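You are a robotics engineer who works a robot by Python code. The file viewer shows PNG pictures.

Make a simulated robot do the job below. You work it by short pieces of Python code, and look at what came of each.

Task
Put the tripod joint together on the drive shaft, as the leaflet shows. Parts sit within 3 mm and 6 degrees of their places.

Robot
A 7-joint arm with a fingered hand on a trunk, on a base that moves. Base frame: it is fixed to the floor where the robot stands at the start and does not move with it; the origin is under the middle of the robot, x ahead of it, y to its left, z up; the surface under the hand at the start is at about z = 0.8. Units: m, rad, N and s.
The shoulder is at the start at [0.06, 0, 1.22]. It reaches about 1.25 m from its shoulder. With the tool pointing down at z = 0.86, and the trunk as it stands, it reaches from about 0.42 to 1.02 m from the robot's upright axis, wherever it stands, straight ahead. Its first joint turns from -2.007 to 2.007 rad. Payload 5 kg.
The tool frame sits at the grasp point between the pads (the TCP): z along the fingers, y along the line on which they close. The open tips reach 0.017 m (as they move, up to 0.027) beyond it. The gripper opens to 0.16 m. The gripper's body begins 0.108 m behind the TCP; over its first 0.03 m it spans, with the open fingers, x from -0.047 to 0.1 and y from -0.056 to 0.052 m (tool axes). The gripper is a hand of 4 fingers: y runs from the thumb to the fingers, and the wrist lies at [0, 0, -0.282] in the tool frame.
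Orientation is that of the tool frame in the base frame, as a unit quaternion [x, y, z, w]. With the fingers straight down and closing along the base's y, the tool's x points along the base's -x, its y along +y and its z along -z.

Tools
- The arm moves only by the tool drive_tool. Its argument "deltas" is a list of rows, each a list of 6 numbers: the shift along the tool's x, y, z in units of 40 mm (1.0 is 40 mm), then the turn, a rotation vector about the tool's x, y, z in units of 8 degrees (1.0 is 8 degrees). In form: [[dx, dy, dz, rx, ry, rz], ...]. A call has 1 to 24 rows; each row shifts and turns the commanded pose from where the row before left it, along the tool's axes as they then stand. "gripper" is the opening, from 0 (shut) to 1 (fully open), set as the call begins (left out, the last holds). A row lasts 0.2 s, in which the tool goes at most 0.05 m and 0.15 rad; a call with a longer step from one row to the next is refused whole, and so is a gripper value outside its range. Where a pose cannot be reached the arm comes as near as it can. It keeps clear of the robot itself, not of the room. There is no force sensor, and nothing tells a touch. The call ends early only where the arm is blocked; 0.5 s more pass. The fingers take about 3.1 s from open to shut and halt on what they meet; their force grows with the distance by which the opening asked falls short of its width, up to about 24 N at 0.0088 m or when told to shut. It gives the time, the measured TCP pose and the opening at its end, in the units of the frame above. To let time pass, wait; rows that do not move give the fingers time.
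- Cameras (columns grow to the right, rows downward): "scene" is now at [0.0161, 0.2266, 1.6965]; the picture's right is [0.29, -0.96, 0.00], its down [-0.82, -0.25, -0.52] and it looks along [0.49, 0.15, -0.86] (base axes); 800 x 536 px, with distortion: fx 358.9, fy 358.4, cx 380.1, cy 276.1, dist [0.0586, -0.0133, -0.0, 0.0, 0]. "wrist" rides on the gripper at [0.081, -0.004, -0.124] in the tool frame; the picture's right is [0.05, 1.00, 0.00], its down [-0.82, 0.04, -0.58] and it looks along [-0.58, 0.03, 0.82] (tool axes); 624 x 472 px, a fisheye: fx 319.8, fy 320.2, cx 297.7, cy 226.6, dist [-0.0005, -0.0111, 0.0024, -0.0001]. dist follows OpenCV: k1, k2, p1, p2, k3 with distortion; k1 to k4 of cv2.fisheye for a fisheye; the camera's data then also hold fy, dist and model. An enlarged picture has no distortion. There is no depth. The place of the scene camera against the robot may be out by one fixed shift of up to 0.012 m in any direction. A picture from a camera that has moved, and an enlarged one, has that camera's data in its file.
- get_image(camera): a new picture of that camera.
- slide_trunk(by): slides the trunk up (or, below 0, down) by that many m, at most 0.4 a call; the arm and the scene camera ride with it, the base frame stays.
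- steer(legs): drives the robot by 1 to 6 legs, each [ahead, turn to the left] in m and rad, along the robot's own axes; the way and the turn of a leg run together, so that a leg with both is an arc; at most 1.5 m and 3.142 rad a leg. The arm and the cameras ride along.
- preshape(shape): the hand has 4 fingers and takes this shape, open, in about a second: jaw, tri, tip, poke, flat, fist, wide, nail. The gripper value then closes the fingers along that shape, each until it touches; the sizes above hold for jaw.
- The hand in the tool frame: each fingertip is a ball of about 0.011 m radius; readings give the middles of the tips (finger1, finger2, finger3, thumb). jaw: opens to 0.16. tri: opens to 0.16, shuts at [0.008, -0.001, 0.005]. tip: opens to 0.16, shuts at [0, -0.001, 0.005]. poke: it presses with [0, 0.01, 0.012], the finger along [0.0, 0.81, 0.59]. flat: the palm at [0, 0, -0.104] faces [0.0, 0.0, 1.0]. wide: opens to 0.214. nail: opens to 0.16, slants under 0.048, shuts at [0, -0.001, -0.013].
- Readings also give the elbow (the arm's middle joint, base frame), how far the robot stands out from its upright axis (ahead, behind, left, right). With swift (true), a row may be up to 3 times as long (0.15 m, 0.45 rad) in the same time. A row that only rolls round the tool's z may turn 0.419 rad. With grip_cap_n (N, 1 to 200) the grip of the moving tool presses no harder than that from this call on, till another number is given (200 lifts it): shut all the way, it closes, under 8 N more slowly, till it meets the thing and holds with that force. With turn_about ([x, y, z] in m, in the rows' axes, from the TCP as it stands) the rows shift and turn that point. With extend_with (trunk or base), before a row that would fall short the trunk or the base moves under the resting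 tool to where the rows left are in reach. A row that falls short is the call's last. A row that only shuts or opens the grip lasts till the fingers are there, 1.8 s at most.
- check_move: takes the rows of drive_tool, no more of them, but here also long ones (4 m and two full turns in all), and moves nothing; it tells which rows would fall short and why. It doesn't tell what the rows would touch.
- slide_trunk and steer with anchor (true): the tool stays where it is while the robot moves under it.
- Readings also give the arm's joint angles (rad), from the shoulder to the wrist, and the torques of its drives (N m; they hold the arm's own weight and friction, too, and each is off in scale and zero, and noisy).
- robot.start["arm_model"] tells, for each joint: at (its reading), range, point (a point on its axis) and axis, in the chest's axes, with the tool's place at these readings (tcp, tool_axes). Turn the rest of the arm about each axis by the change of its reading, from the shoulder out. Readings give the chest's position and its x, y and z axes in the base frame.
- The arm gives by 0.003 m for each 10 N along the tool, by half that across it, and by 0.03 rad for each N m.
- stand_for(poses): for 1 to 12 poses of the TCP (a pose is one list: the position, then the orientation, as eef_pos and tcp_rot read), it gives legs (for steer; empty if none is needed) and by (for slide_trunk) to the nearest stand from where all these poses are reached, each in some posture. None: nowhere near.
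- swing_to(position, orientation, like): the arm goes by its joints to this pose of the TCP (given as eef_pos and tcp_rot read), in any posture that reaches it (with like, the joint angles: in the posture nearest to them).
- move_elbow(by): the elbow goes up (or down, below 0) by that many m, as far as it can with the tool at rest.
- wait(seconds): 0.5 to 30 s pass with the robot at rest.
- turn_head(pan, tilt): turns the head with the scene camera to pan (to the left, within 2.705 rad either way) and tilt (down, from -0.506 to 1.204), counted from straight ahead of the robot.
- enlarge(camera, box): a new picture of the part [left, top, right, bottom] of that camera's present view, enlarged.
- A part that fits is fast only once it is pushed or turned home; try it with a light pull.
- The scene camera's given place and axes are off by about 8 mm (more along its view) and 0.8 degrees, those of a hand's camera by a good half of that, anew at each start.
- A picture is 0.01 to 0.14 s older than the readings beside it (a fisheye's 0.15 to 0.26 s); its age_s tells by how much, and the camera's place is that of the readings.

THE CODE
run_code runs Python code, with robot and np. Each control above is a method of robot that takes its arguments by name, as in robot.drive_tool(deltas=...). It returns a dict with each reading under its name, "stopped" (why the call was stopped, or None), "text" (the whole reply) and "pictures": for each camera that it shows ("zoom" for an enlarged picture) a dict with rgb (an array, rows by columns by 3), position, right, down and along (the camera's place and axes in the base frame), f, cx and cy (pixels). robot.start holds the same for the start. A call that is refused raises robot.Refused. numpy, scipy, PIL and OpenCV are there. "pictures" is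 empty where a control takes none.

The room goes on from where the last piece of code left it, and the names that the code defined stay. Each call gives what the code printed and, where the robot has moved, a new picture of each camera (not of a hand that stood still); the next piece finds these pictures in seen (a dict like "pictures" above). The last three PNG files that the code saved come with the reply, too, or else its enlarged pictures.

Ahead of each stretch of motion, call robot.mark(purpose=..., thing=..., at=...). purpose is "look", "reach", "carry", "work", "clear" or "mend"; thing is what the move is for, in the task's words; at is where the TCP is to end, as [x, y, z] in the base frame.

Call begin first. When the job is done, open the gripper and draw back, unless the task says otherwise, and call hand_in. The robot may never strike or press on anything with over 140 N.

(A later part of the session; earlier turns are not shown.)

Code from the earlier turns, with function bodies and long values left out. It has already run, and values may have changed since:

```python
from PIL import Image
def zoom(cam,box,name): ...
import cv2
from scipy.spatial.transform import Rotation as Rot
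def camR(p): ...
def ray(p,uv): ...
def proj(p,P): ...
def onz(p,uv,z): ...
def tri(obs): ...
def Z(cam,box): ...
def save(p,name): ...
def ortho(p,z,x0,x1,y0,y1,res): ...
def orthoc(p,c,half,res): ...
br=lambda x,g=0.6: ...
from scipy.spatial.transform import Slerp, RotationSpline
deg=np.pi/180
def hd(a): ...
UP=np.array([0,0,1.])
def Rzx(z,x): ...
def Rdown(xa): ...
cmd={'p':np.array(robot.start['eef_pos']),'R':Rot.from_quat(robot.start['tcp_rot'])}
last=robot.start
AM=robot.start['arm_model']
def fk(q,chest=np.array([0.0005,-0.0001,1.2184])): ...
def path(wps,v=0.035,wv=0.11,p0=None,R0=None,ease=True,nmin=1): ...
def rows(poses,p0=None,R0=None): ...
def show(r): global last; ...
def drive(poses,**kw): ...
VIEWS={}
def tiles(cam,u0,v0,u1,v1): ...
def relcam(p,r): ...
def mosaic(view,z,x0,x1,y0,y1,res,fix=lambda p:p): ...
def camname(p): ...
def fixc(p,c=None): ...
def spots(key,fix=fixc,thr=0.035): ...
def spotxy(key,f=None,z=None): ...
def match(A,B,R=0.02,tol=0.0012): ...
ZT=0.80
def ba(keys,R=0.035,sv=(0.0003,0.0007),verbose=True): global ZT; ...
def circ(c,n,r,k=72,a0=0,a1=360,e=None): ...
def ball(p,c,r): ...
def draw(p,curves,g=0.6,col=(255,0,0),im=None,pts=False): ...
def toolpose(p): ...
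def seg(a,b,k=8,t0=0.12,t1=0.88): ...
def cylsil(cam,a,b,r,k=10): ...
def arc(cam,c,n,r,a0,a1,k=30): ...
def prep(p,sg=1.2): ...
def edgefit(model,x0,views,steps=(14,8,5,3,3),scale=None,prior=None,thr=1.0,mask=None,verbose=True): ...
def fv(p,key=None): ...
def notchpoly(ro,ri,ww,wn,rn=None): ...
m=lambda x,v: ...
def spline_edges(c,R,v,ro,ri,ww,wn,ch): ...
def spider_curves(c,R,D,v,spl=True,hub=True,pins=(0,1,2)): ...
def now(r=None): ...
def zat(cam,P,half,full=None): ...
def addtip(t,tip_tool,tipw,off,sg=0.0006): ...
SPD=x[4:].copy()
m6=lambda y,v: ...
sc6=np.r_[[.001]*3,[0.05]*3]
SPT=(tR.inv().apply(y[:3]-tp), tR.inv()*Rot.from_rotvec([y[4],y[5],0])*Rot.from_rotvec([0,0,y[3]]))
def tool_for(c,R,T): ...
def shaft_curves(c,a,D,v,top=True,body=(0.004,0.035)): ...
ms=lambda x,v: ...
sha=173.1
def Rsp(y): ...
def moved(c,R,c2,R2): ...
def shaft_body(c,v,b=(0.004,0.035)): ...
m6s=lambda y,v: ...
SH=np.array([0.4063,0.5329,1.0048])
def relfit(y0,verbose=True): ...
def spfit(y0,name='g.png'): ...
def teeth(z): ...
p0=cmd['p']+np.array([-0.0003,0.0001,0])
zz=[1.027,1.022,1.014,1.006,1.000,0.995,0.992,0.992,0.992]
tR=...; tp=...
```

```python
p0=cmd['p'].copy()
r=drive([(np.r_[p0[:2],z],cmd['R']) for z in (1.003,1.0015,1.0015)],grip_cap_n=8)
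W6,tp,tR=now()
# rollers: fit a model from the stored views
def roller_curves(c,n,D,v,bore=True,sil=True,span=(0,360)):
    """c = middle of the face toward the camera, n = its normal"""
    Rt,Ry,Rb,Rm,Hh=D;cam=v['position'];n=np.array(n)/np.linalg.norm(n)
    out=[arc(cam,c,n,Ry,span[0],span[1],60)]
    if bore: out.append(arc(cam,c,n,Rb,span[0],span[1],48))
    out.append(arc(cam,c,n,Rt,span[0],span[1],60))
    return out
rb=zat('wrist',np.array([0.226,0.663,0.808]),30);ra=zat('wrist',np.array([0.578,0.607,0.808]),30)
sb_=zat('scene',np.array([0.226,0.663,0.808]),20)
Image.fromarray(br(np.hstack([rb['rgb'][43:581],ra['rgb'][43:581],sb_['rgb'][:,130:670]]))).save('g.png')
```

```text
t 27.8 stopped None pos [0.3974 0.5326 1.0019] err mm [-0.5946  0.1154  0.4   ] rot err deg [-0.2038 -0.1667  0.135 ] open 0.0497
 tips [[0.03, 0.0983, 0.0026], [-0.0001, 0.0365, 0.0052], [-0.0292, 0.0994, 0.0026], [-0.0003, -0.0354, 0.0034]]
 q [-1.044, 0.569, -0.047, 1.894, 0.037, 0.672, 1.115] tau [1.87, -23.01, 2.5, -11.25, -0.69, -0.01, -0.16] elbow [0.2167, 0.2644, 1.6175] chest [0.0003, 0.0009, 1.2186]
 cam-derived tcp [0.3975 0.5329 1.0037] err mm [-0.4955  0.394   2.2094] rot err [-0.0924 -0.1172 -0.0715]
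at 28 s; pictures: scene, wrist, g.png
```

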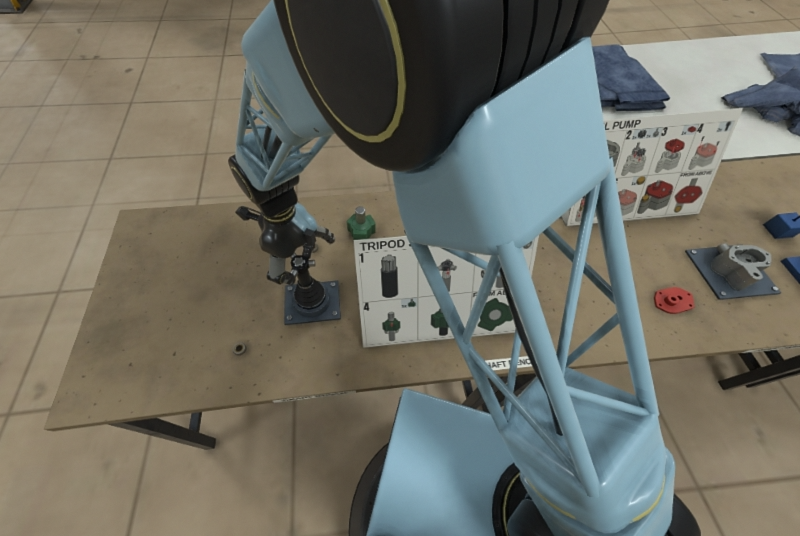

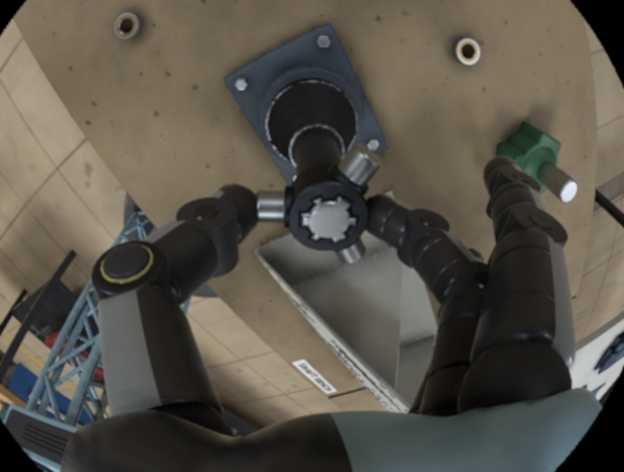

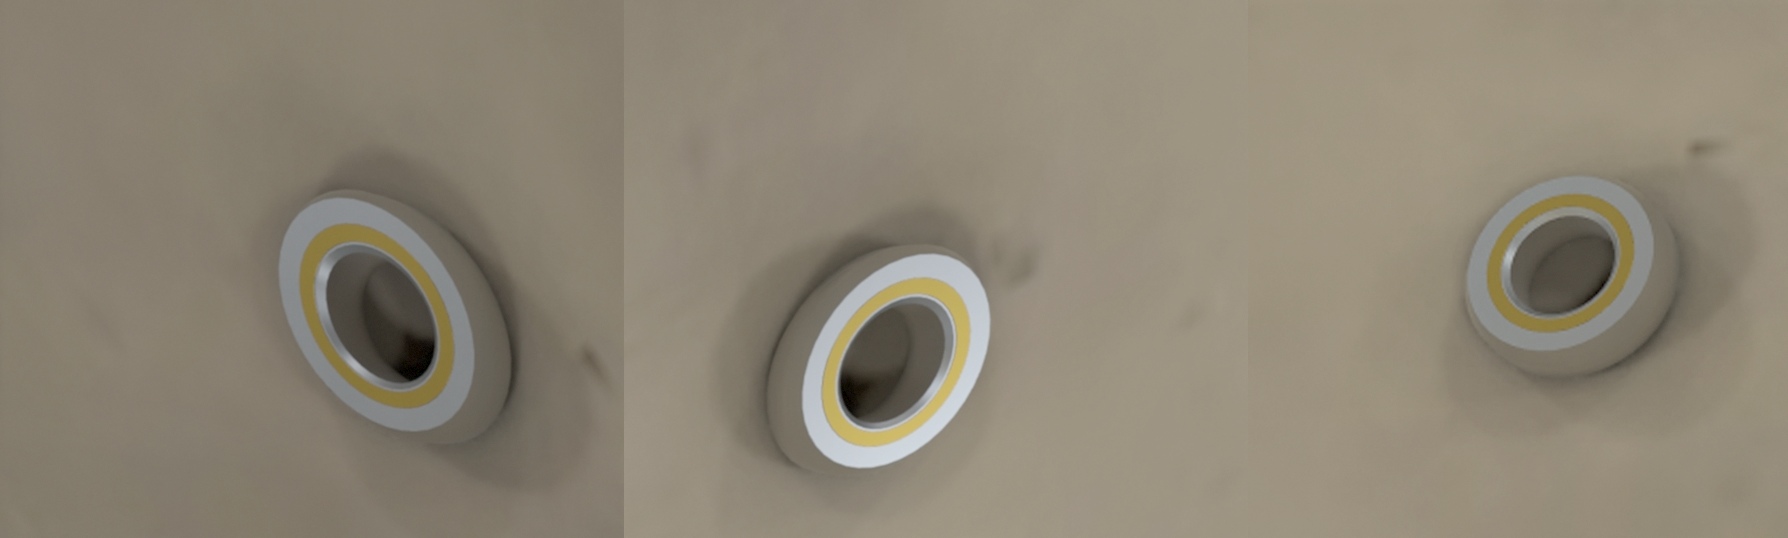

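```python
def best_tile(key,P):
    b=None
    for t in VIEWS[key]['tiles']:
        f=fv(t,key)
        if ((P-f['position'])@camR(f))[2]<=0: continue
        uv=proj(f,P)[0];H,W=f['rgb'].shape[:2];mg=min(uv[0],W-uv[0],uv[1],H-uv[1])
        if b is None or mg>b[0]: b=(mg,f)
    return b[1] if b and b[0]>20 else None
def yellow_center(v,P,rad=0.03):
    im=v['rgb'].astype(float);uv=proj(v,P)[0];rp=rad*v['f']/((P-v['position'])@camR(v))[2]*1.4
    yy,xx=np.mgrid[:im.shape[0],:im.shape[1]]
    mk=((im[...,0]-im[...,2])>0.5*im[...,0])&(im[...,0]>50)&(np.hypot(xx-uv[0],yy-uv[1])<rp)
    if mk.sum()<30: return None
    pts=cv2.convexHull(np.c_[xx[mk],yy[mk]].astype(np.float32));return cv2.fitEllipse(pts)[0]
RO={}
for nm,P,keys in (('A',np.array([0.578,0.607,0.81]),['w4','w5','s0','w0']),('B',np.array([0.222,0.663,0.81]),['w4','w5','s0']),('C',np.array([0.756,0.146,0.81]),['w0','w1','w2'])):
    V=[v for v in (best_tile(k,P) for k in keys) if v is not None]
    ob=[(v,yellow_center(v,P)) for v in V];ob=[o for o in ob if o[1] is not None]
    c,e=tri(ob);print(nm,c,np.array(e)*1e3)
    mr=lambda x,v:roller_curves(x[:3],UP,np.r_[x[3:6],0,0],v)
    xr=edgefit(mr,np.r_[c,0.0147,0.0118,0.0092],V,steps=(6,4,3,3));print(xr[:3],xr[3:]*1e3,'height',(xr[2]-ZT)*1e3)
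    RO[nm]=xr[:3].copy()
    if nm=='A': VA=V;xa=xr.copy()
ims=[]
for v in VA[:3]:
    c=xa[:3];uv=proj(v,c)[0].astype(int);k=4;b=(uv[0]-70,uv[1]-70)
    M=np.float32([[k,0,-(b[0]-0.5)*k-0.5],[0,k,-(b[1]-0.5)*k-0.5]]);q=dict(v);q['rgb']=cv2.warpAffine(v['rgb'],M,(560,560),flags=cv2.INTER_CUBIC);q['f']=v['f']*k;q['cx']=(v['cx']-b[0]+0.5)*k-0.5;q['cy']=(v['cy']-b[1]+0.5)*k-0.5
    Hh=c[2]-ZT
    im=draw(q,mr(xa,q));ims.append(draw(q,[circ(c-UP*Hh/2,UP,0.016),circ(c-UP*Hh,UP,xa[3]),circ(c-UP*0.0008,UP,0.0084)],im=im,col=(0,255,0)))
Image.fromarray(np.hstack(ims)).save('g.png')
```

```text
A [0.578  0.6009 0.8089] [0.1029 0.1311 0.1471 0.1285]
fit: [(161, 168, 0.24), (157, 168, 0.18), (155, 168, 0.11), (145, 168, 0.19)]
[0.578  0.6008 0.8089] [14.6267 11.458   8.6666] height 11.922900506650013
B [0.2288 0.6586 0.8089] [0.0717 0.1044 0.1707]
fit: [(162, 168, 0.15), (152, 168, 0.15), (164, 168, 0.16)]
[0.2288 0.6584 0.8089] [14.5816 11.4332  7.9774] height 11.896262795328184
C [0.7557 0.1439 0.8089] [0.1156 0.3332 0.4344]
fit: [(153, 168, 0.22), (151, 168, 0.21), (118, 168, 0.25)]
[0.7555 0.1439 0.8091] [14.5893 11.4955  8.8122] height 12.068563870934135
at 28 s; pictures: g.png
```

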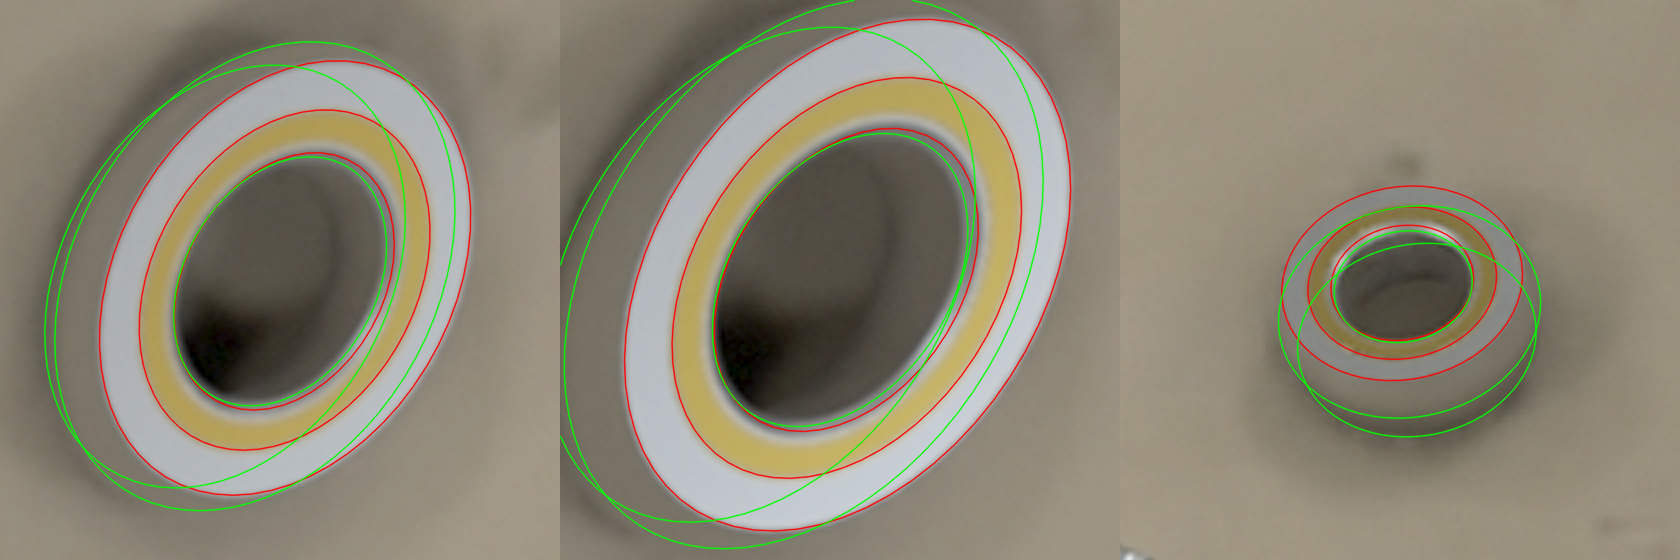

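```python
tips=[tp+tR.apply(t) for t in last['fingertips']]
ims=[]
for P in (tips[3],tips[1],tips[2]):
    s=zat('scene',P,24);f=fixc(s);ims.append(draw(f,[ball(f,c,rr) for c,rr in zip(tips,(.011,.011,.011,.013))],g=0.5)[:,130:670])
Image.fromarray(np.hstack(ims)).save('f.png')
ims=[]
for P in (tips[3],tips[1],tips[0]):
    s=zat('wrist',P,48);f=fixc(s);ims.append(draw(f,[ball(f,c,rr) for c,rr in zip(tips,(.011,.011,.011,.013))],g=0.5))
Image.fromarray(np.hstack(ims)).save('g.png')
```

```text
at 28 s; pictures: f.png, g.png
```

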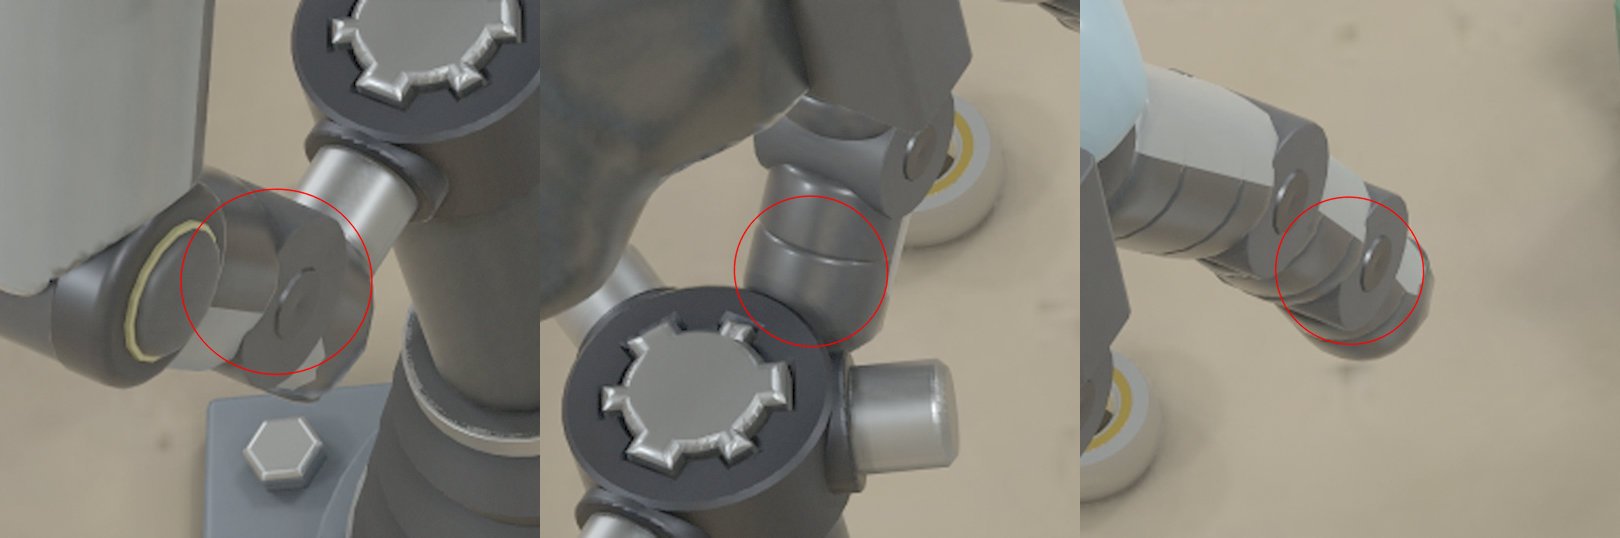

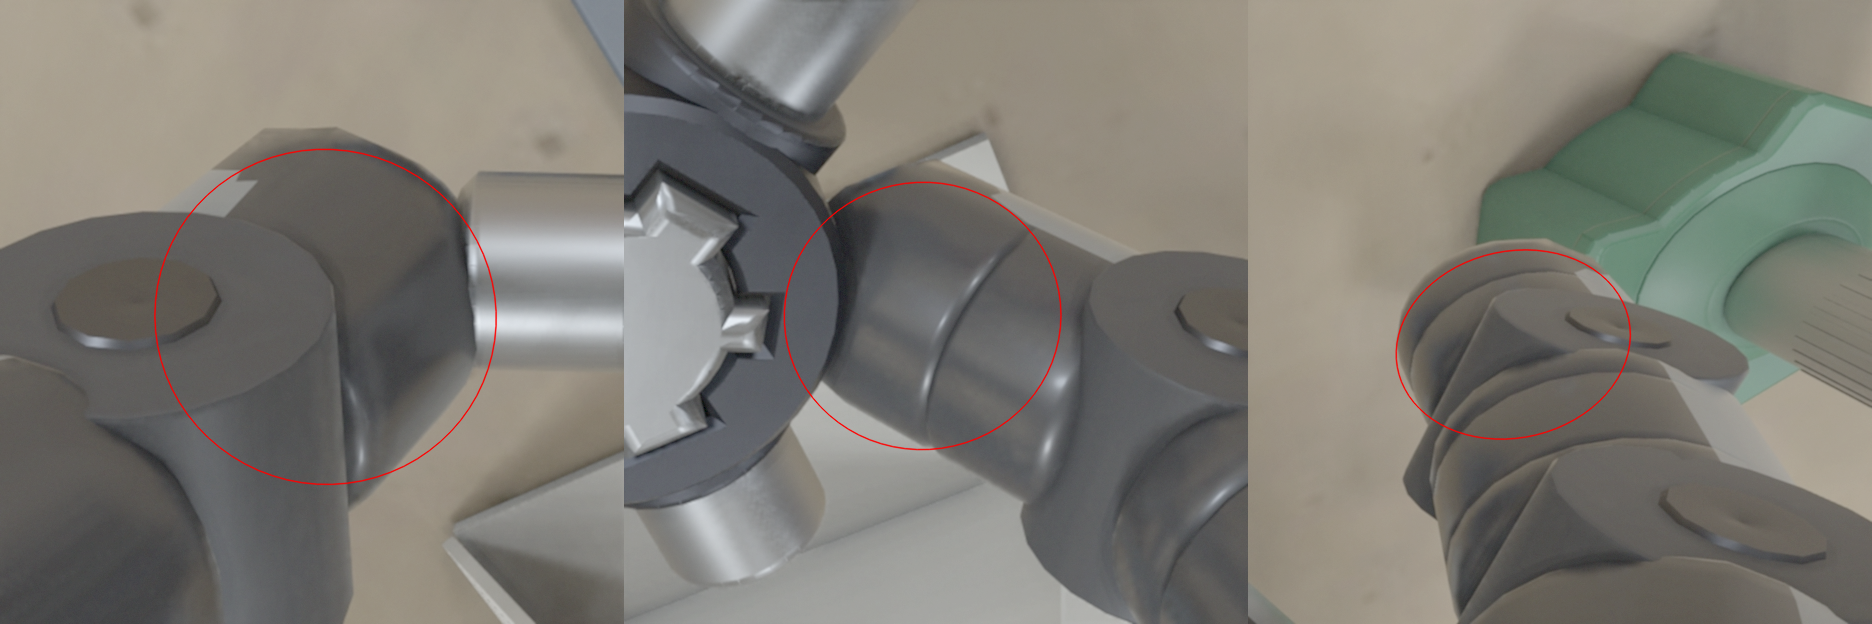

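```python
RNG=np.array(AM['range'])
def ik_step(q,p,R,chest,qref=None,iters=30):
    q=np.array(q,float)
    for _ in range(iters):
        tp_,Rm,pts,axs=fk(q,chest)
        e=np.r_[p-tp_,(R*Rot.from_matrix(Rm).inv()).as_rotvec()*0.3]
        J=np.vstack([np.cross(axs,tp_-pts).T,axs.T*0.3])
        Jp=J.T@np.linalg.inv(J@J.T+1e-5*np.eye(6))
        mid=RNG.mean(1);hw=(RNG[:,1]-RNG[:,0])/2
        g=-((q-mid)/hw)**7*0.05;g[2]+=-0.01*q[2]
        dq=Jp@e+(np.eye(7)-Jp@J)@g
        q=np.clip(q+dq*min(1,0.3/max(1e-9,abs(dq).max())),RNG[:,0],RNG[:,1])
    return q,np.linalg.norm(e)
def ik_path(poses,q0,chest,iters=6):
    q=np.array(q0);out=[];err=[]
    for p,R in poses:
        q,e=ik_step(q,p,R,chest,iters=iters);out.append(q);err.append(e)
    return np.array(out),np.array(err)
U_=hd(-67);V_=hd(23)
PIN={1:hd(sha-120),2:hd(sha),3:hd(sha+120)};PZ=SH[2]-0.001-0.0107;PC=np.r_[SH[:2],PZ]
TIPC=np.array([0,-0.001,0.005])   # middle of the pinch in the tool frame
def roller_in_tool(al):
    n=np.array([np.sin(al*deg),0,-np.cos(al*deg)]);return TIPC-n*0.0098,n   # middle of roller, its top normal
def pick_pose(nm,al,xa):
    c,n=roller_in_tool(al);R=Rdown(xa)*Rot.from_rotvec([0,al*deg,0])
    assert R.apply(n)[2]>0.999
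    return np.r_[RO[nm][:2],ZT+0.006]-R.apply(c),R
def ins_pose(k,al,mode,phi,r):
    c,n=roller_in_tool(al);nw=PIN[k]*(1 if mode==1 else -1)
    e=Rot.from_rotvec(nw*phi*deg).apply(UP)
    a=abs(al)*deg;z=-(np.cos(a)*nw+np.sin(a)*e);x=(np.sin(a)*nw-np.cos(a)*e)*(1 if al>0 else -1)
    R=Rzx(z,x);return PC+PIN[k]*r-R.apply(c),R
# hand as spheres (tool frame)
def chain(pts,r,n=5):
    return [np.r_[np.array(a)*(1-t)+np.array(b)*t,r] for a,b in zip(pts[:-1],pts[1:]) for t in np.linspace(0,1,n)]
HAND=np.array(chain([(0,-0.035,-0.11),(0,-0.07,-0.04),(0,-0.048,-0.012)],0.017)+chain([(0,0.035,-0.11),(0,0.07,-0.04),(0,0.048,-0.012)],0.016)
 +chain([(0.03,0.035,-0.11),(0.03,0.1,-0.06),(0.03,0.124,-0.015),(0.03,0.099,0.003)],0.015)+chain([(-0.03,0.035,-0.11),(-0.03,0.1,-0.06),(-0.03,0.124,-0.015),(-0.03,0.099,0.003)],0.015)
 +[np.array([a,b,z,0.03]) for a in(-0.022,0.022) for b in(-0.028,0.025) for z in(-0.135,-0.15)]+chain([(0.04,0,-0.14),(0.087,-0.005,-0.13)],0.022)+[np.array([-0.05,0,-0.15,0.022])]
 +chain([(0,0,-0.18),(0,0,-0.2)],0.04)+chain([(0,0,-0.23),(0,0,-0.29)],0.06))
LF=np.array([[0.3224,0.3588,0.797],[0.4852,-0.0288,0.797],[0.6217,0.03,1.062],[0.461,0.4146,1.064]])
def d_rect(P,o,a,b):
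    la,lb=np.linalg.norm(a),np.linalg.norm(b);ea=a/la;eb=b/lb;d=P-o
    return np.linalg.norm(d-np.clip(d@ea,0,la)[:,None]*ea-np.clip(d@eb,0,lb)[:,None]*eb,axis=1)
def d_cyl(P,c,r,z1):
    return np.hypot(np.maximum(np.linalg.norm(P[:,:2]-c[:2],axis=1)-r,0),np.maximum(P[:,2]-z1,0))
HOUS=np.array([0.679,0.483,0.8])
def clear(p,R,q=None,chest=None):
    P=p+R.apply(HAND[:,:3]);r=HAND[:,3]
    if q is not None:
        pts=fk(q,chest)[2];A=np.array(chain([pts[5],pts[3],pts[1]],0.065,10));P=np.vstack([P,A[:,:3]]);r=np.r_[r,A[:,3]]
    mid=(LF[2]+LF[3])/2
    return dict(leaf=(d_rect(P,LF[0],LF[1]-LF[0],LF[3]-LF[0])-r).min(),strut=(d_rect(P,np.r_[mid[:2],0.797],-V_*0.15+V_*1e-6,UP*0.2)-r).min(),table=(P[:,2]-r-ZT).min(),
      shaft=min((d_cyl(P,SH,0.016,1.006)-r).min(),(d_cyl(P,SH,0.06,0.87)-r).min(),(d_cyl(P,SH,0.03,0.92)-r).min()),hous=(d_cyl(P,HOUS,0.05,0.905)-r).min())
fmt=lambda d:' '.join('%s %.0f'%(k,v*1e3) for k,v in d.items())
CH=np.array([0.0005,0,1.2186]);qn=np.array(last['joint angles'])
for k,al,mode,phi in [(3,-20,2,0),(3,-35,2,0),(3,40,1,-60),(3,40,1,-85),(3,40,1,60),(3,40,1,85),(1,40,1,0),(1,-40,1,0),(1,35,1,0),(2,-10,1,0),(2,35,1,0),(2,-35,1,0)]:
    p,R=ins_pose(k,al,mode,phi,0.045);best=[]
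    for dz in (0,0.15):
        sols=[]
        for q5 in(-1.5,0,1.5):
            for q7 in(-2,0,2):
                q,e=ik_step([-1,0.6,0,1.6,q5,1.0,q7],p,R,CH+UP*dz,iters=60)
                if e<0.001: sols.append((abs(q[5]),q))
        best.append(min(sols,key=lambda s:s[0])[1].round(2) if sols else None)
    print(k,al,mode,phi,fmt(clear(p,R)),best)
```

```text
3 -20 2 0 leaf 95 strut 281 table 154 shaft 18 hous 184 [array([-1.38,  1.09, -0.23,  1.36, -0.55,  1.68, -2.13]), array([-1.38,  1.34, -0.24,  1.22, -0.49,  1.6 , -2.08])]
3 -35 2 0 leaf 89 strut 274 table 158 shaft 19 hous 185 [array([-1.33,  0.95, -0.18,  1.48, -0.49,  1.47, -2.13]), array([-1.35,  1.19, -0.22,  1.39, -0.43,  1.34, -2.08])]
3 40 1 -60 leaf -6 strut 104 table 134 shaft 42 hous 110 [array([ 0.19,  1.37,  1.09,  1.69,  0.04,  1.09, -2.39]), array([ 0.07,  1.5 ,  0.87,  1.55,  0.09,  1.08, -2.61])]
3 40 1 -85 leaf 7 strut 104 table 113 shaft 31 hous 61 [array([ 0.21,  1.66,  1.24,  1.56, -0.05,  1.3 , -1.96]), array([ 0.06,  1.69,  0.94,  1.36,  0.1 ,  1.35, -2.28])]
3 40 1 60 leaf -20 strut 48 table 68 shaft 19 hous 206 [array([ 0.57,  1.79,  1.29,  2.47,  0.2 , -0.66,  1.53]), array([ 0.63,  1.99,  1.03,  2.3 , -0.12, -0.52,  1.54])]
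3 40 1 85 leaf -19 strut 12 table 56 shaft -6 hous 167 [array([ 0.66,  2.  ,  1.15,  2.44, -0.37, -0.59,  1.41]), array([ 0.79,  2.2 ,  0.93,  2.22, -0.79, -0.39,  1.59])]
1 40 1 0 leaf 95 strut 263 table 159 shaft 50 hous 95 [array([-0.95,  1.21,  0.06,  0.85, -0.  ,  1.95,  1.64]), array([-0.95,  1.43,  0.06,  0.72, -0.01,  1.86,  1.63])]
1 -40 1 0 leaf 140 strut 324 table 159 shaft 50 hous 160 [array([-0.93,  1.21,  0.11,  0.85, -0.03,  1.95, -1.48]), array([-0.99,  1.43, -0.03,  0.72,  0.07,  1.86, -1.54])]
1 35 1 0 leaf 97 strut 266 table 158 shaft 50 hous 93 [None, None]
2 -10 1 0 leaf 71 strut 251 table 152 shaft 53 hous 290 [array([-1.88,  0.98, -0.39,  1.98,  1.9 , -1.14,  1.27]), array([-1.59,  1.23, -0.04,  1.82, -1.42,  1.37, -1.68])]
2 35 1 0 leaf 114 strut 308 table 158 shaft 50 hous 294 [array([-1.76,  0.75, -0.35,  2.05, -1.13,  0.82,  1.02]), array([-1.95,  1.13, -0.57,  1.95, -0.95,  0.54,  1.09])]
2 -35 1 0 leaf 68 strut 244 table 158 shaft 50 hous 284 [array([-1.67,  0.73, -0.25,  2.05,  1.95, -0.88,  1.06]), array([-1.76,  1.04, -0.34,  1.96,  1.94, -0.71,  1.26])]
at 28 s; pictures: none, as the robot has not moved
```

```python
robot.mark(purpose='clear',thing='spider',at=[0.398,0.5325,1.045])
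p0=cmd['p'].copy()
r=drive([(p0+UP*d,cmd['R']) for d in (0,0.0005,0.0015,0.008,0.025,0.04,0.045)],gripper=0.43,grip_cap_n=200)
W7,tp,tR=now()
s7=Z('scene',[262,238,338,290]);w7=zat('wrist',PC,60,W7)
Image.fromarray(np.hstack([br(w7['rgb'])[43:581],br(s7['rgb'])])).save('g.png')
```

```text
t 30.5 stopped None pos [0.3984 0.5317 1.0447] err mm [ 0.4054 -0.7846 -1.8   ] rot err deg [-0.0306 -0.0166  0.1359] open 0.0683
 tips [[0.0299, 0.125, -0.015], [0.0002, 0.0453, 0.0053], [-0.0304, 0.1243, -0.0148], [0.0003, -0.0468, 0.0042]]
 q [-1.045, 0.51, -0.051, 1.88, 0.033, 0.745, 1.119] tau [0.67, -26.14, 1.05, -13.18, -0.37, -0.1, 0.02] elbow [0.2028, 0.2422, 1.6347] chest [0.0006, 0.0011, 1.2186]
 cam-derived tcp [0.3971 0.5328 1.0455] err mm [-0.9203  0.266  -0.9594] rot err [ 0.0341 -0.0456 -0.05  ]
at 31 s; pictures: scene, wrist, g.png
```

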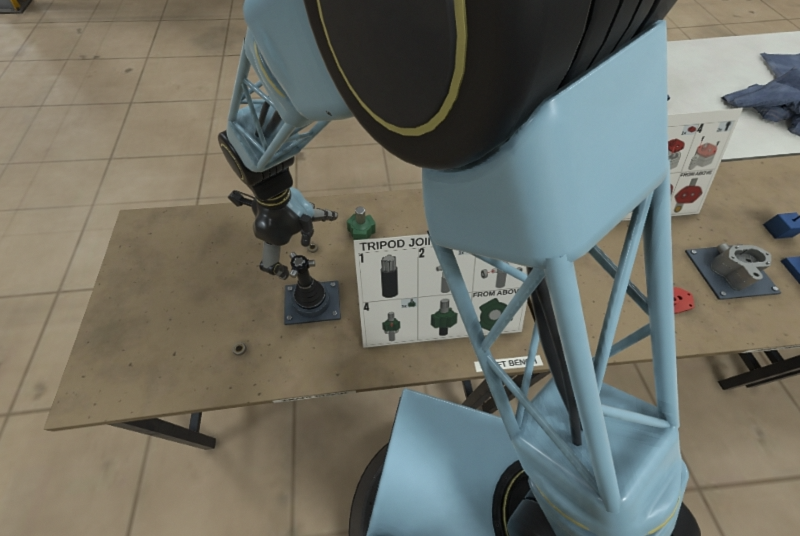

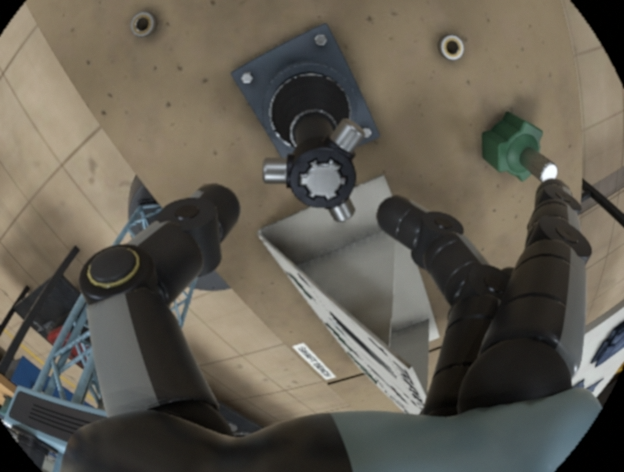

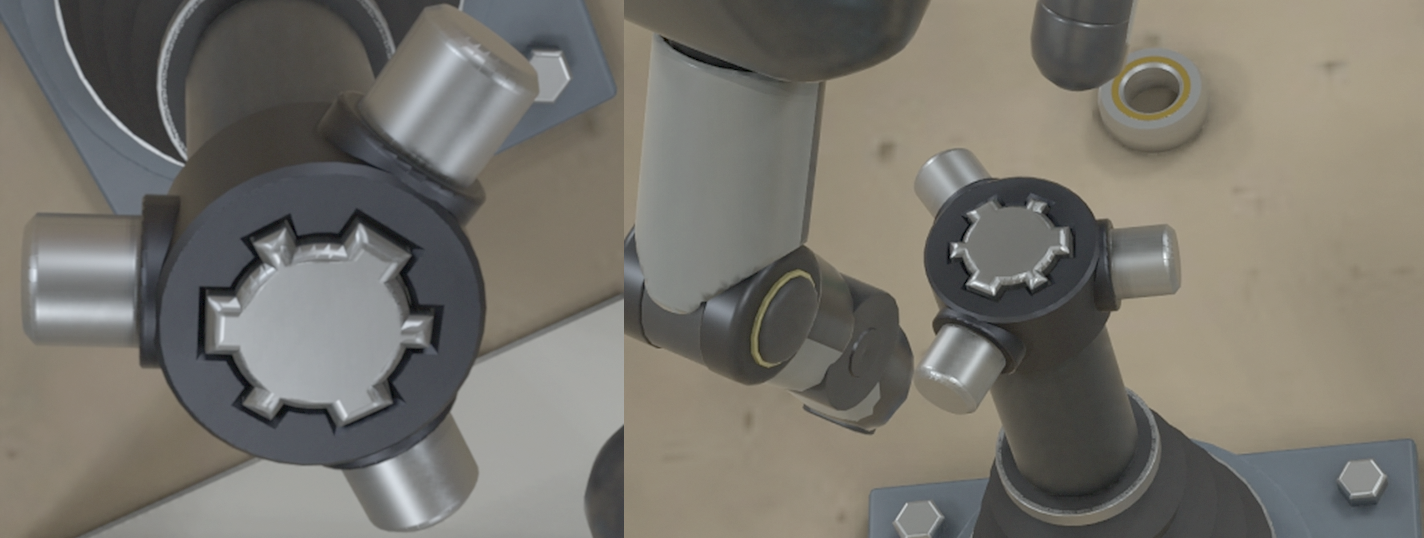

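```python
S7=robot.get_image(camera='scene')['pictures']['scene']
VIEWS['w7']=dict(full=W7,tiles=tiles('wrist',70,0,590,200),read=last)
VIEWS['s7']=dict(full=S7,tiles=tiles('scene',150,185,400,400),read=last)
print(spots('w7'),spots('s7'))
KB=['s0','w0','w1','w2','w4','w5','w7','s7']
ba(KB,R=0.008,sv=(0.0006,0.002),verbose=False)
def seated_curves(c,R,v,pins=(0,1,2),hub=True):
    return spider_curves(c,R,SPD,v,spl=False,hub=hub,pins=pins)+([arc(v['position'],c,R.apply(UP),SPD[0]-0.0008,-80,80,30)] if hub else [])
mse=lambda y,v:spider_curves(y[:3],Rsp(y),SPD,v,spl=False)
V=[fv(w7,'w7'),fv(s7,'s7')]
yS=edgefit(mse,np.r_[SH-UP*0.001,sha*deg,0,0],V,steps=(12,8,5,4,3,3),scale=sc6);print(yS[:3],yS[3:]/deg)
def collar(y,v,rc,Rc=0.0098): return [circ(y[:3]-UP*SPD[1]+Rsp(y).apply(hd(120*i))*rc,Rsp(y).apply(hd(120*i)),Rc) for i in range(3)]
Image.fromarray(np.hstack([draw(V[0],mse(yS,V[0])+collar(yS,V[0],0.0212))[43:581],draw(V[1],mse(yS,V[1])+collar(yS,V[1],0.0212))])).save('g.png')
for xa in (120,140,160):
    p,R=pick_pose('A',-20,xa);q,e=ik_step(qn,p,R,CH,iters=80);print(xa,p,q.round(2),fmt(clear(p,R,q,CH)))
```

```text
74 89
wrist [-6.3738 -1.9422 -2.3698  4.4249  5.7039 -2.2345] sd [0.4049 0.3896 0.6911 0.8241 1.0887 1.2843]
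scene [-3.6466 -5.3935  5.2908  0.8975 12.3271  4.2875] sd [1.0334 0.6687 1.2198 0.6015 0.8451 1.1704]
ZT 0.7974364714754197 0.0007367081873036447
fit: [(115, 140, 0.23), (118, 140, 0.17)]
[0.4066 0.5333 1.0038] [173.3718  -0.0398  -0.1905]
120 [0.578  0.6028 0.8179] [-1.    1.16 -0.05  1.2  -0.33  0.97  0.66] leaf 144 strut 306 table -8 shaft 37 hous 79
140 [0.5773 0.6027 0.8179] [-1.    1.11 -0.02  1.33 -0.46  0.81  0.45] leaf 138 strut 316 table -8 shaft 41 hous 93
160 [0.5767 0.6023 0.8179] [-0.98  1.06 -0.    1.45 -0.59  0.64  0.24] leaf 125 strut 302 table -8 shaft 49 hous 77
at 31 s; pictures: g.png
```

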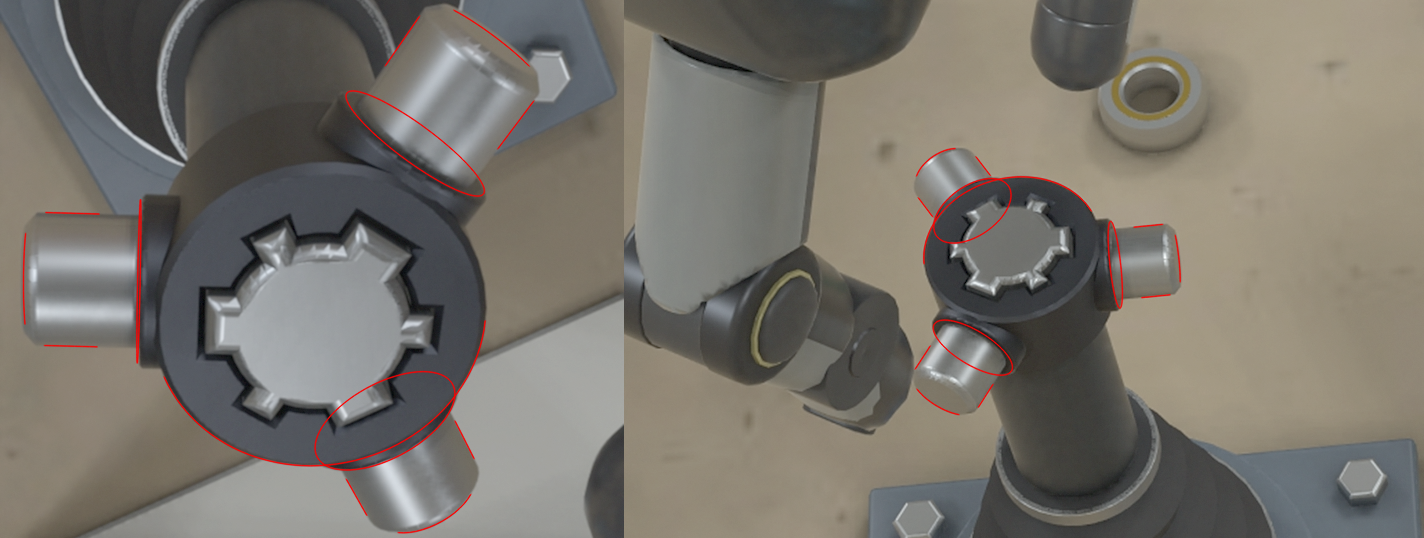

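```python
sha=yS[3]/deg;PIN={1:hd(sha-120),2:hd(sha),3:hd(sha+120)};PC=yS[:3]-UP*SPD[1]
def audit(P,q0=None,ch=None):
    q0=last['joint angles'] if q0 is None else q0;ch=np.array(last['chest position']) if ch is None else ch
    Q,E=ik_path(P,q0,ch);cl=[clear(p,R,q,ch) for (p,R),q in zip(P,Q)]
    print('rows',len(P),'min clear',fmt({k:min(c[k] for c in cl) for k in cl[0]}),'ik err',E.max().round(4),'q end',Q[-1].round(2),'max|q|',abs(Q).max(0).round(2))
    return Q
pA,RA=pick_pose('A',-20,135)
Rm=Slerp([0,1],Rot.concatenate([cmd['R'],RA]))
P=path([(np.array([0.50,0.575,1.03]),Rm(0.3)),(np.array([0.57,0.602,0.93]),Rm(0.8)),(pA+UP*0.03,RA)],v=0.03)
audit(P);print(robot.check_move(deltas=rows(P))['text'])
robot.mark(purpose='reach',thing='first roller',at=[float(a) for a in pA])
r=drive(P+[P[-1]],gripper=0.28)
W8,tp,tR=now()
```

```text
rows 13 min clear leaf 80 strut 264 table 22 shaft 30 hous 91 ik err 0.0 q end [-1.    1.07 -0.03  1.31 -0.42  0.87  0.49] max|q| [1.03 1.07 0.05 1.85 0.42 0.97 1.1 ]
every row is in reach
fingertips at the last pose, as now bent (base frame): [[0.642, 0.715, 0.852], [0.611, 0.634, 0.842], [0.681, 0.675, 0.872], [0.545, 0.569, 0.844]]
t 33.6 stopped None pos [0.5775 0.6025 0.8482] err mm [ 0.0026 -0.2158  0.2651] rot err deg [-0.1823  0.0093 -0.0309] open 0.0433
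 tips [[0.0299, 0.125, -0.015], [-0.0006, 0.0339, 0.0067], [-0.03, 0.1233, -0.013], [0.0003, -0.0349, 0.0035]]
 q [-1.009, 1.077, -0.049, 1.309, -0.398, 0.871, 0.475] tau [0.02, -34.54, 0.18, -13.42, -1.12, -0.02, 0.07] elbow [0.3068, 0.3869, 1.4165] chest [0.0004, 0.0009, 1.2186]
 cam-derived tcp [0.5773 0.6032 0.8477] err mm [-0.2371  0.4416 -0.2683] rot err [-0.1611 -0.128  -0.2005]
at 34 s; pictures: scene, wrist
```

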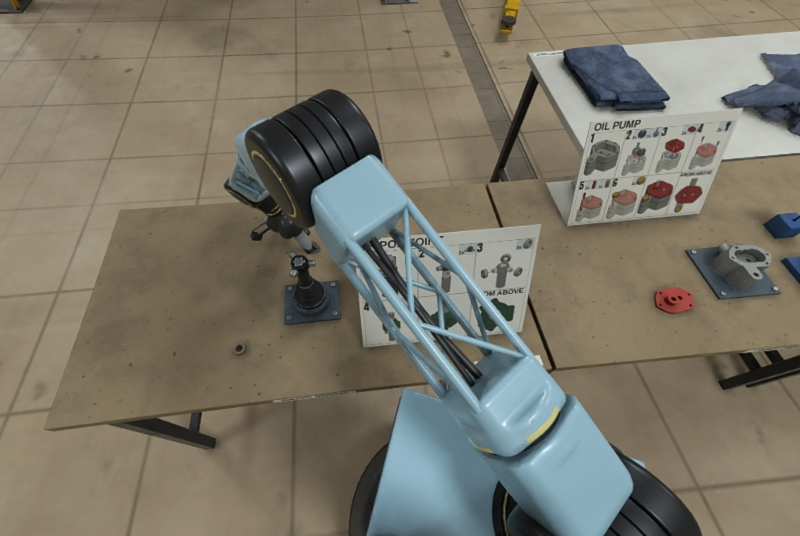

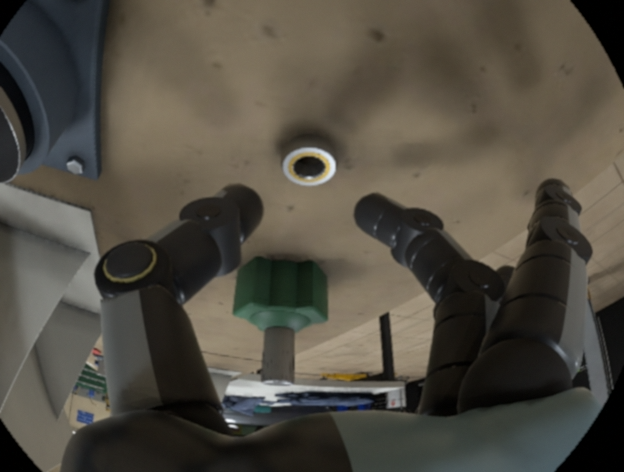

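```python
VIEWS['w8']=dict(full=W8,tiles=tiles('wrist',100,0,600,300),read=last)
print(spots('w8'));KB.append('w8');ba(KB,R=0.008,sv=(0.0006,0.002))
RD=np.array([0.0146,0.01146,0.0087,0.0158,0.0119])
def nrm(a,b,base):
    e1=np.cross(base,[0.3,0.5,0.81]);e1/=np.linalg.norm(e1);e2=np.cross(base,e1);n=base+a*e1+b*e2;return n/np.linalg.norm(n)
def rollerfit(v,c0,n0,free=True,steps=(20,12,8,5,3,3),span=(0,360),mask=None):
    vs=v if isinstance(v,list) else [v]
    mr=lambda x,v:roller_curves(x[:3],nrm(x[3],x[4],n0),RD,v,bore=False,span=span)
    x=edgefit(mr,np.r_[c0,0,0],vs,steps=steps,scale=np.r_[[.001]*3,.05,.05],prior=None if free else (lambda x:x[3:]/1e-4),mask=mask)
    return x[:3],nrm(x[3],x[4],n0),[mr(x,q) for q in vs]
w8=zat('wrist',RO['A'],50,W8)
for f in (fv(w8,'w8'),fixc(w8)):
    c,n,cv_=rollerfit(f,onz(f,yellow_center(f,RO['A']),ZT+0.0119),UP);print(c,n)
print('in tool',tR.inv().apply(c-tp)*1e3,'expected',(RA.inv().apply(np.r_[RO['A'][:2],ZT+0.0119]-pA-UP*0.03))*1e3)
Image.fromarray(draw(f,cv_[0])).save('g.png')
```

```text
30
s0 132 rms mm 0.083 dv [ 0.0495 -0.0902  0.095  -0.1254 -0.0725 -0.0702]
w0 89 rms mm 0.088 dv [-0.0714  0.1056 -0.407  -1.211   1.1594  0.7972]
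w1 40 rms mm 0.072 dv [-0.3115 -0.0705 -0.1792 -0.7632 -0.1876 -2.3377]
w2 35 rms mm 0.079 dv [ 0.4997 -0.189   0.204   0.4224 -1.1078 -1.2403]
w4 69 rms mm 0.075 dv [ 1.0973 -0.0737 -0.5491  0.954   2.8342  0.6345]
w5 54 rms mm 0.059 dv [-0.133   0.5593 -1.8078 -0.7772 -0.5756  1.0659]
w7 67 rms mm 0.062 dv [-0.5256 -0.8635  2.7243 -0.2173  2.2974  0.9543]
s7 88 rms mm 0.061 dv [-0.0511  0.0881 -0.093   0.1288  0.1273  0.0901]
w8 24 rms mm 0.139 dv [-0.4821  0.1829 -0.2583  2.8839 -2.8476 -0.1769]
wrist [-6.4091 -1.8887 -2.5859  4.9565  5.147  -2.0682] sd [0.3841 0.3797 0.6249 0.7671 0.9818 1.1101]
scene [-3.8576 -5.4431  4.9293  0.8983 12.4353  4.4787] sd [0.89   0.626  1.1588 0.6003 0.7762 1.0192]
ZT 0.7974654973736804 0.0006556247376283008
fit: [(115, 120, 0.55)]
[0.5782 0.6014 0.8096] [-0.0007  0.0007  1.    ]
fit: [(111, 120, 0.49)]
[0.5792 0.6017 0.8095] [-0.0041  0.0021  1.    ]
in tool [10.8986  0.4141 36.6275] expected [11.5846 -1.     36.8283]
at 34 s; pictures: g.png
```

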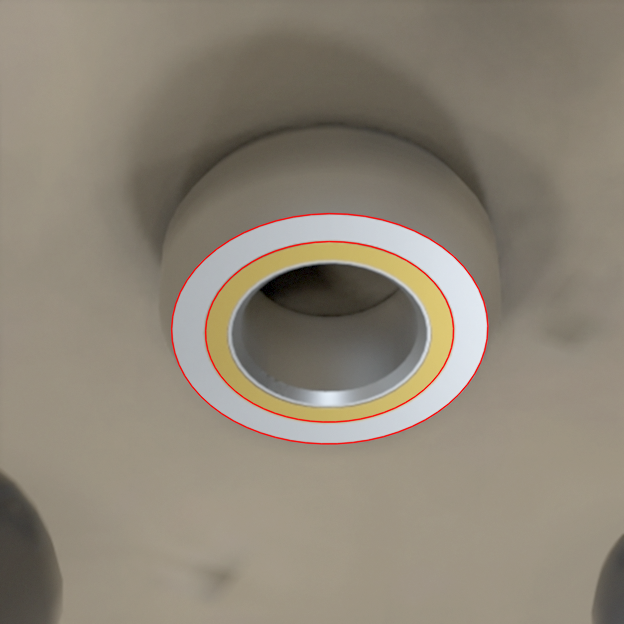

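```python
cT,nT=roller_in_tool(-20)
want=tp+tR.apply(cT+nT*0.00595)   # where the roller's top should be for a pinch here
d=c-want;d[2]+=0.0007;print(d*1e3)
r=drive(path([(cmd['p']+d,cmd['R'])],v=0.012)+[(cmd['p']+d,cmd['R'])])
W9,tp,tR=now()
w9=zat('wrist',RO['A'],75,W9);f=fixc(w9)
c,n,cv_=rollerfit(f,onz(f,yellow_center(f,RO['A']),ZT+0.0119),UP);print(c,n)
print('top in tool',tR.inv().apply(c-tp)*1e3,'want',(cT+nT*0.00595)*1e3,'world diff',(c-tp-tR.apply(cT+nT*0.00595))*1e3)
Image.fromarray(draw(f,cv_[0])).save('g.png')
```

```text
[  1.4752   0.5044 -28.896 ]
t 34.7 stopped None pos [0.5799 0.6041 0.8199] err mm [0.9275 0.8798 0.861 ] rot err deg [-0.3296 -0.0518 -0.0417] open 0.0436
 tips [[0.0299, 0.125, -0.015], [-0.0006, 0.0339, 0.0067], [-0.03, 0.1233, -0.013], [0.0003, -0.0349, 0.0035]]
 q [-1.009, 1.124, -0.052, 1.281, -0.398, 0.853, 0.482] tau [-0.79, -31.4, 0.58, -12.07, -0.46, -0.26, 0.02] elbow [0.3107, 0.3965, 1.3972] chest [0.0003, 0.0007, 1.2187]
 cam-derived tcp [0.5795 0.6031 0.8198] err mm [ 0.5468 -0.1104  0.7372] rot err [-0.169  -0.1269 -0.1577]
fit: [(120, 120, 0.4)]
[0.5789 0.6004 0.8073] [-0.0022  0.0013  1.    ]
top in tool [ 2.924  -2.3753 12.1725] want [ 1.3168 -1.      8.6178] world diff [-1.1743 -0.7725 -3.8903]
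at 35 s; pictures: scene, wrist, g.png
```

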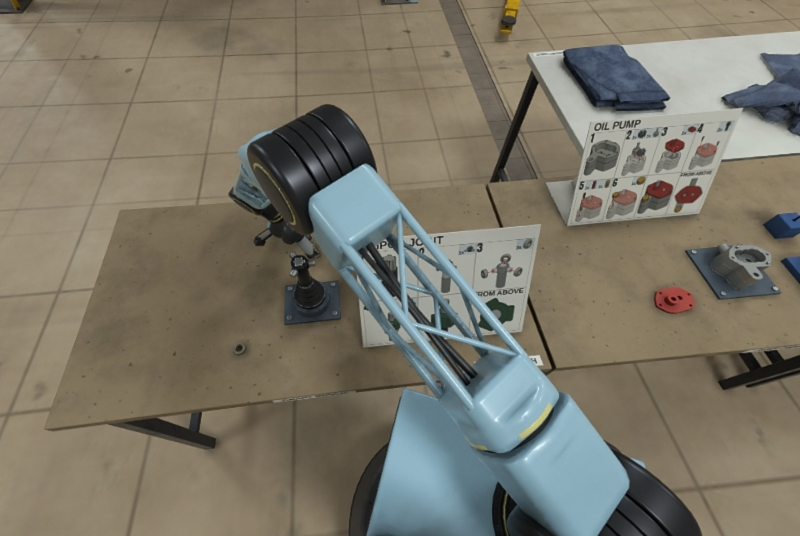

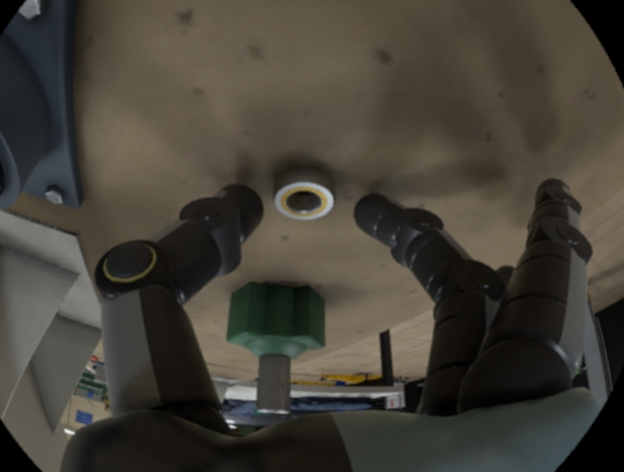

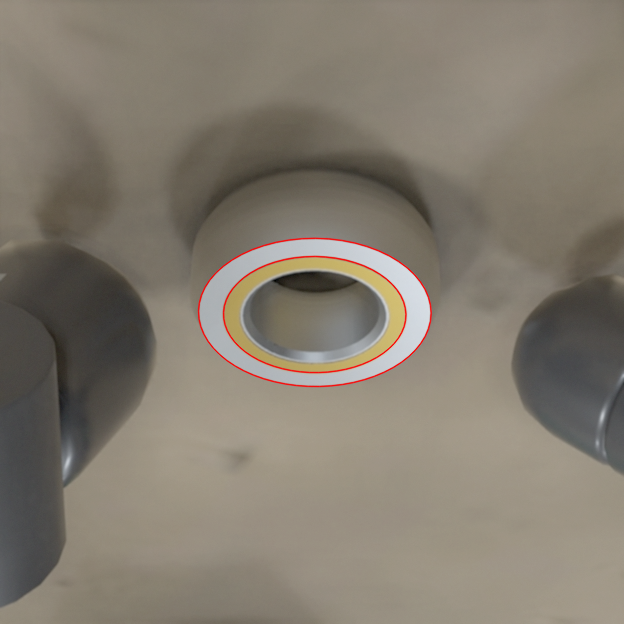

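```python
tg=(cmd['p']+np.array([-0.0009,-0.0006,-0.001]),cmd['R'])
r=drive([tg]*3,gripper=0.225)
def rollercheck(nm,al,name='g.png'):
    Wn,tp,tR=now();cT,nT=roller_in_tool(al)
    wz=zat('wrist',RO[nm],75,Wn);f=fixc(wz)
    c,n,cv_=rollerfit(f,onz(f,yellow_center(f,RO[nm]),ZT+0.0119),UP);print(c,n)
    print('top in tool',tR.inv().apply(c-tp)*1e3,'world diff',(c-tp-tR.apply(cT+nT*0.00595))*1e3)
    Image.fromarray(draw(f,cv_[0])).save(name);return c,n,tp,tR
c,n,tp,tR=rollercheck('A',-20)
```

```text
t 35.8 stopped None pos [0.5784 0.6055 0.8206] err mm [0.3275 2.8798 2.561 ] rot err deg [-0.0781 -0.0339 -0.0126] open 0.0365
 tips [[0.0296, 0.1245, -0.015], [0.0004, 0.0301, 0.0077], [-0.0298, 0.121, -0.0117], [0.0005, -0.0305, 0.0042]]
 q [-1.011, 1.122, -0.052, 1.283, -0.398, 0.852, 0.482] tau [0.61, -32.09, 1.1, -11.78, -0.52, -0.19, -0.09] elbow [0.3121, 0.3976, 1.397] chest [0.0003, 0.0008, 1.2187]
 cam-derived tcp [0.5793 0.6036 0.8203] err mm [1.2554 0.9589 2.2914] rot err [-0.0646 -0.0625 -0.1524]
fit: [(84, 120, 0.49)]
[0.5852 0.5978 0.8054] [-0.0251 -0.0697  0.9973]
top in tool [-2.5724  0.0992 16.8275] world diff [ 5.3438 -3.8138 -6.3743]
at 36 s; pictures: scene, wrist, g.png
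```

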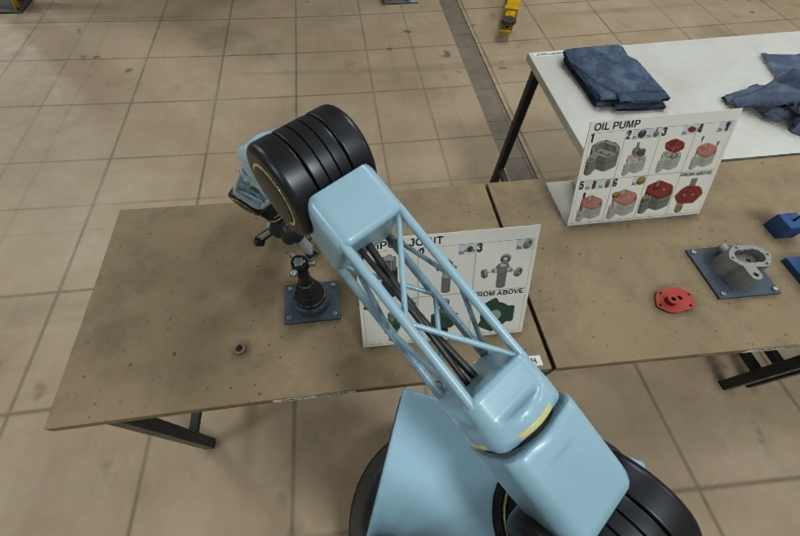

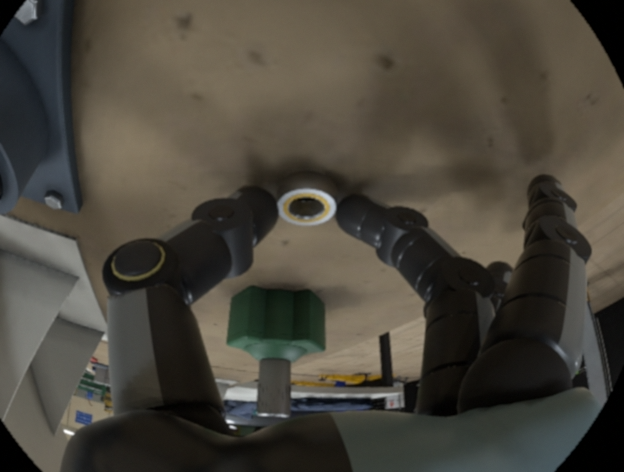

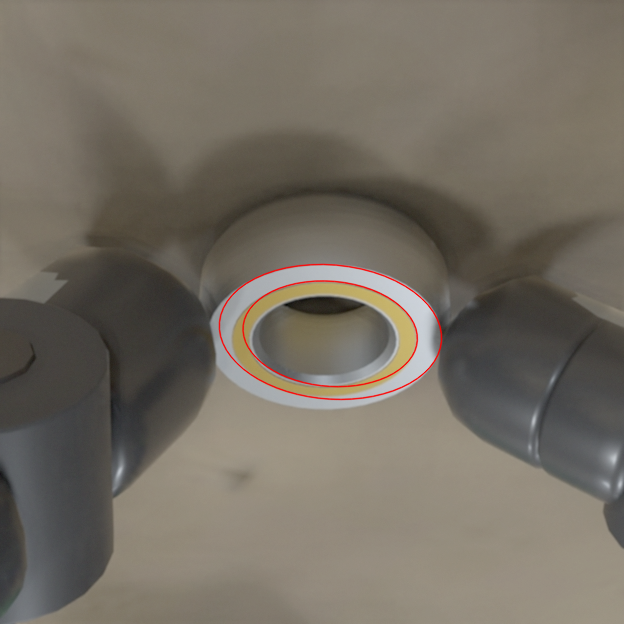

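```python
r=robot.get_image(camera='wrist');Wn=r['pictures']['wrist'];print(Wn['age_s'],r.keys())
t1=Z('wrist',[215,150,319,254]);t2=Z('wrist',[295,150,399,254]);t3=Z('wrist',[470,130,600,260])
Image.fromarray(br(np.hstack([t1['rgb'],t2['rgb'],t3['rgb']]),0.5)).save('f.png')
s=Z('scene',[275,215,345,262]);Image.fromarray(br(s['rgb'])).save('g.png')
```

```text
0.2 dict_keys(['stopped', 'text', 'taken', 'pictures'])
at 36 s; pictures: f.png, g.png
```

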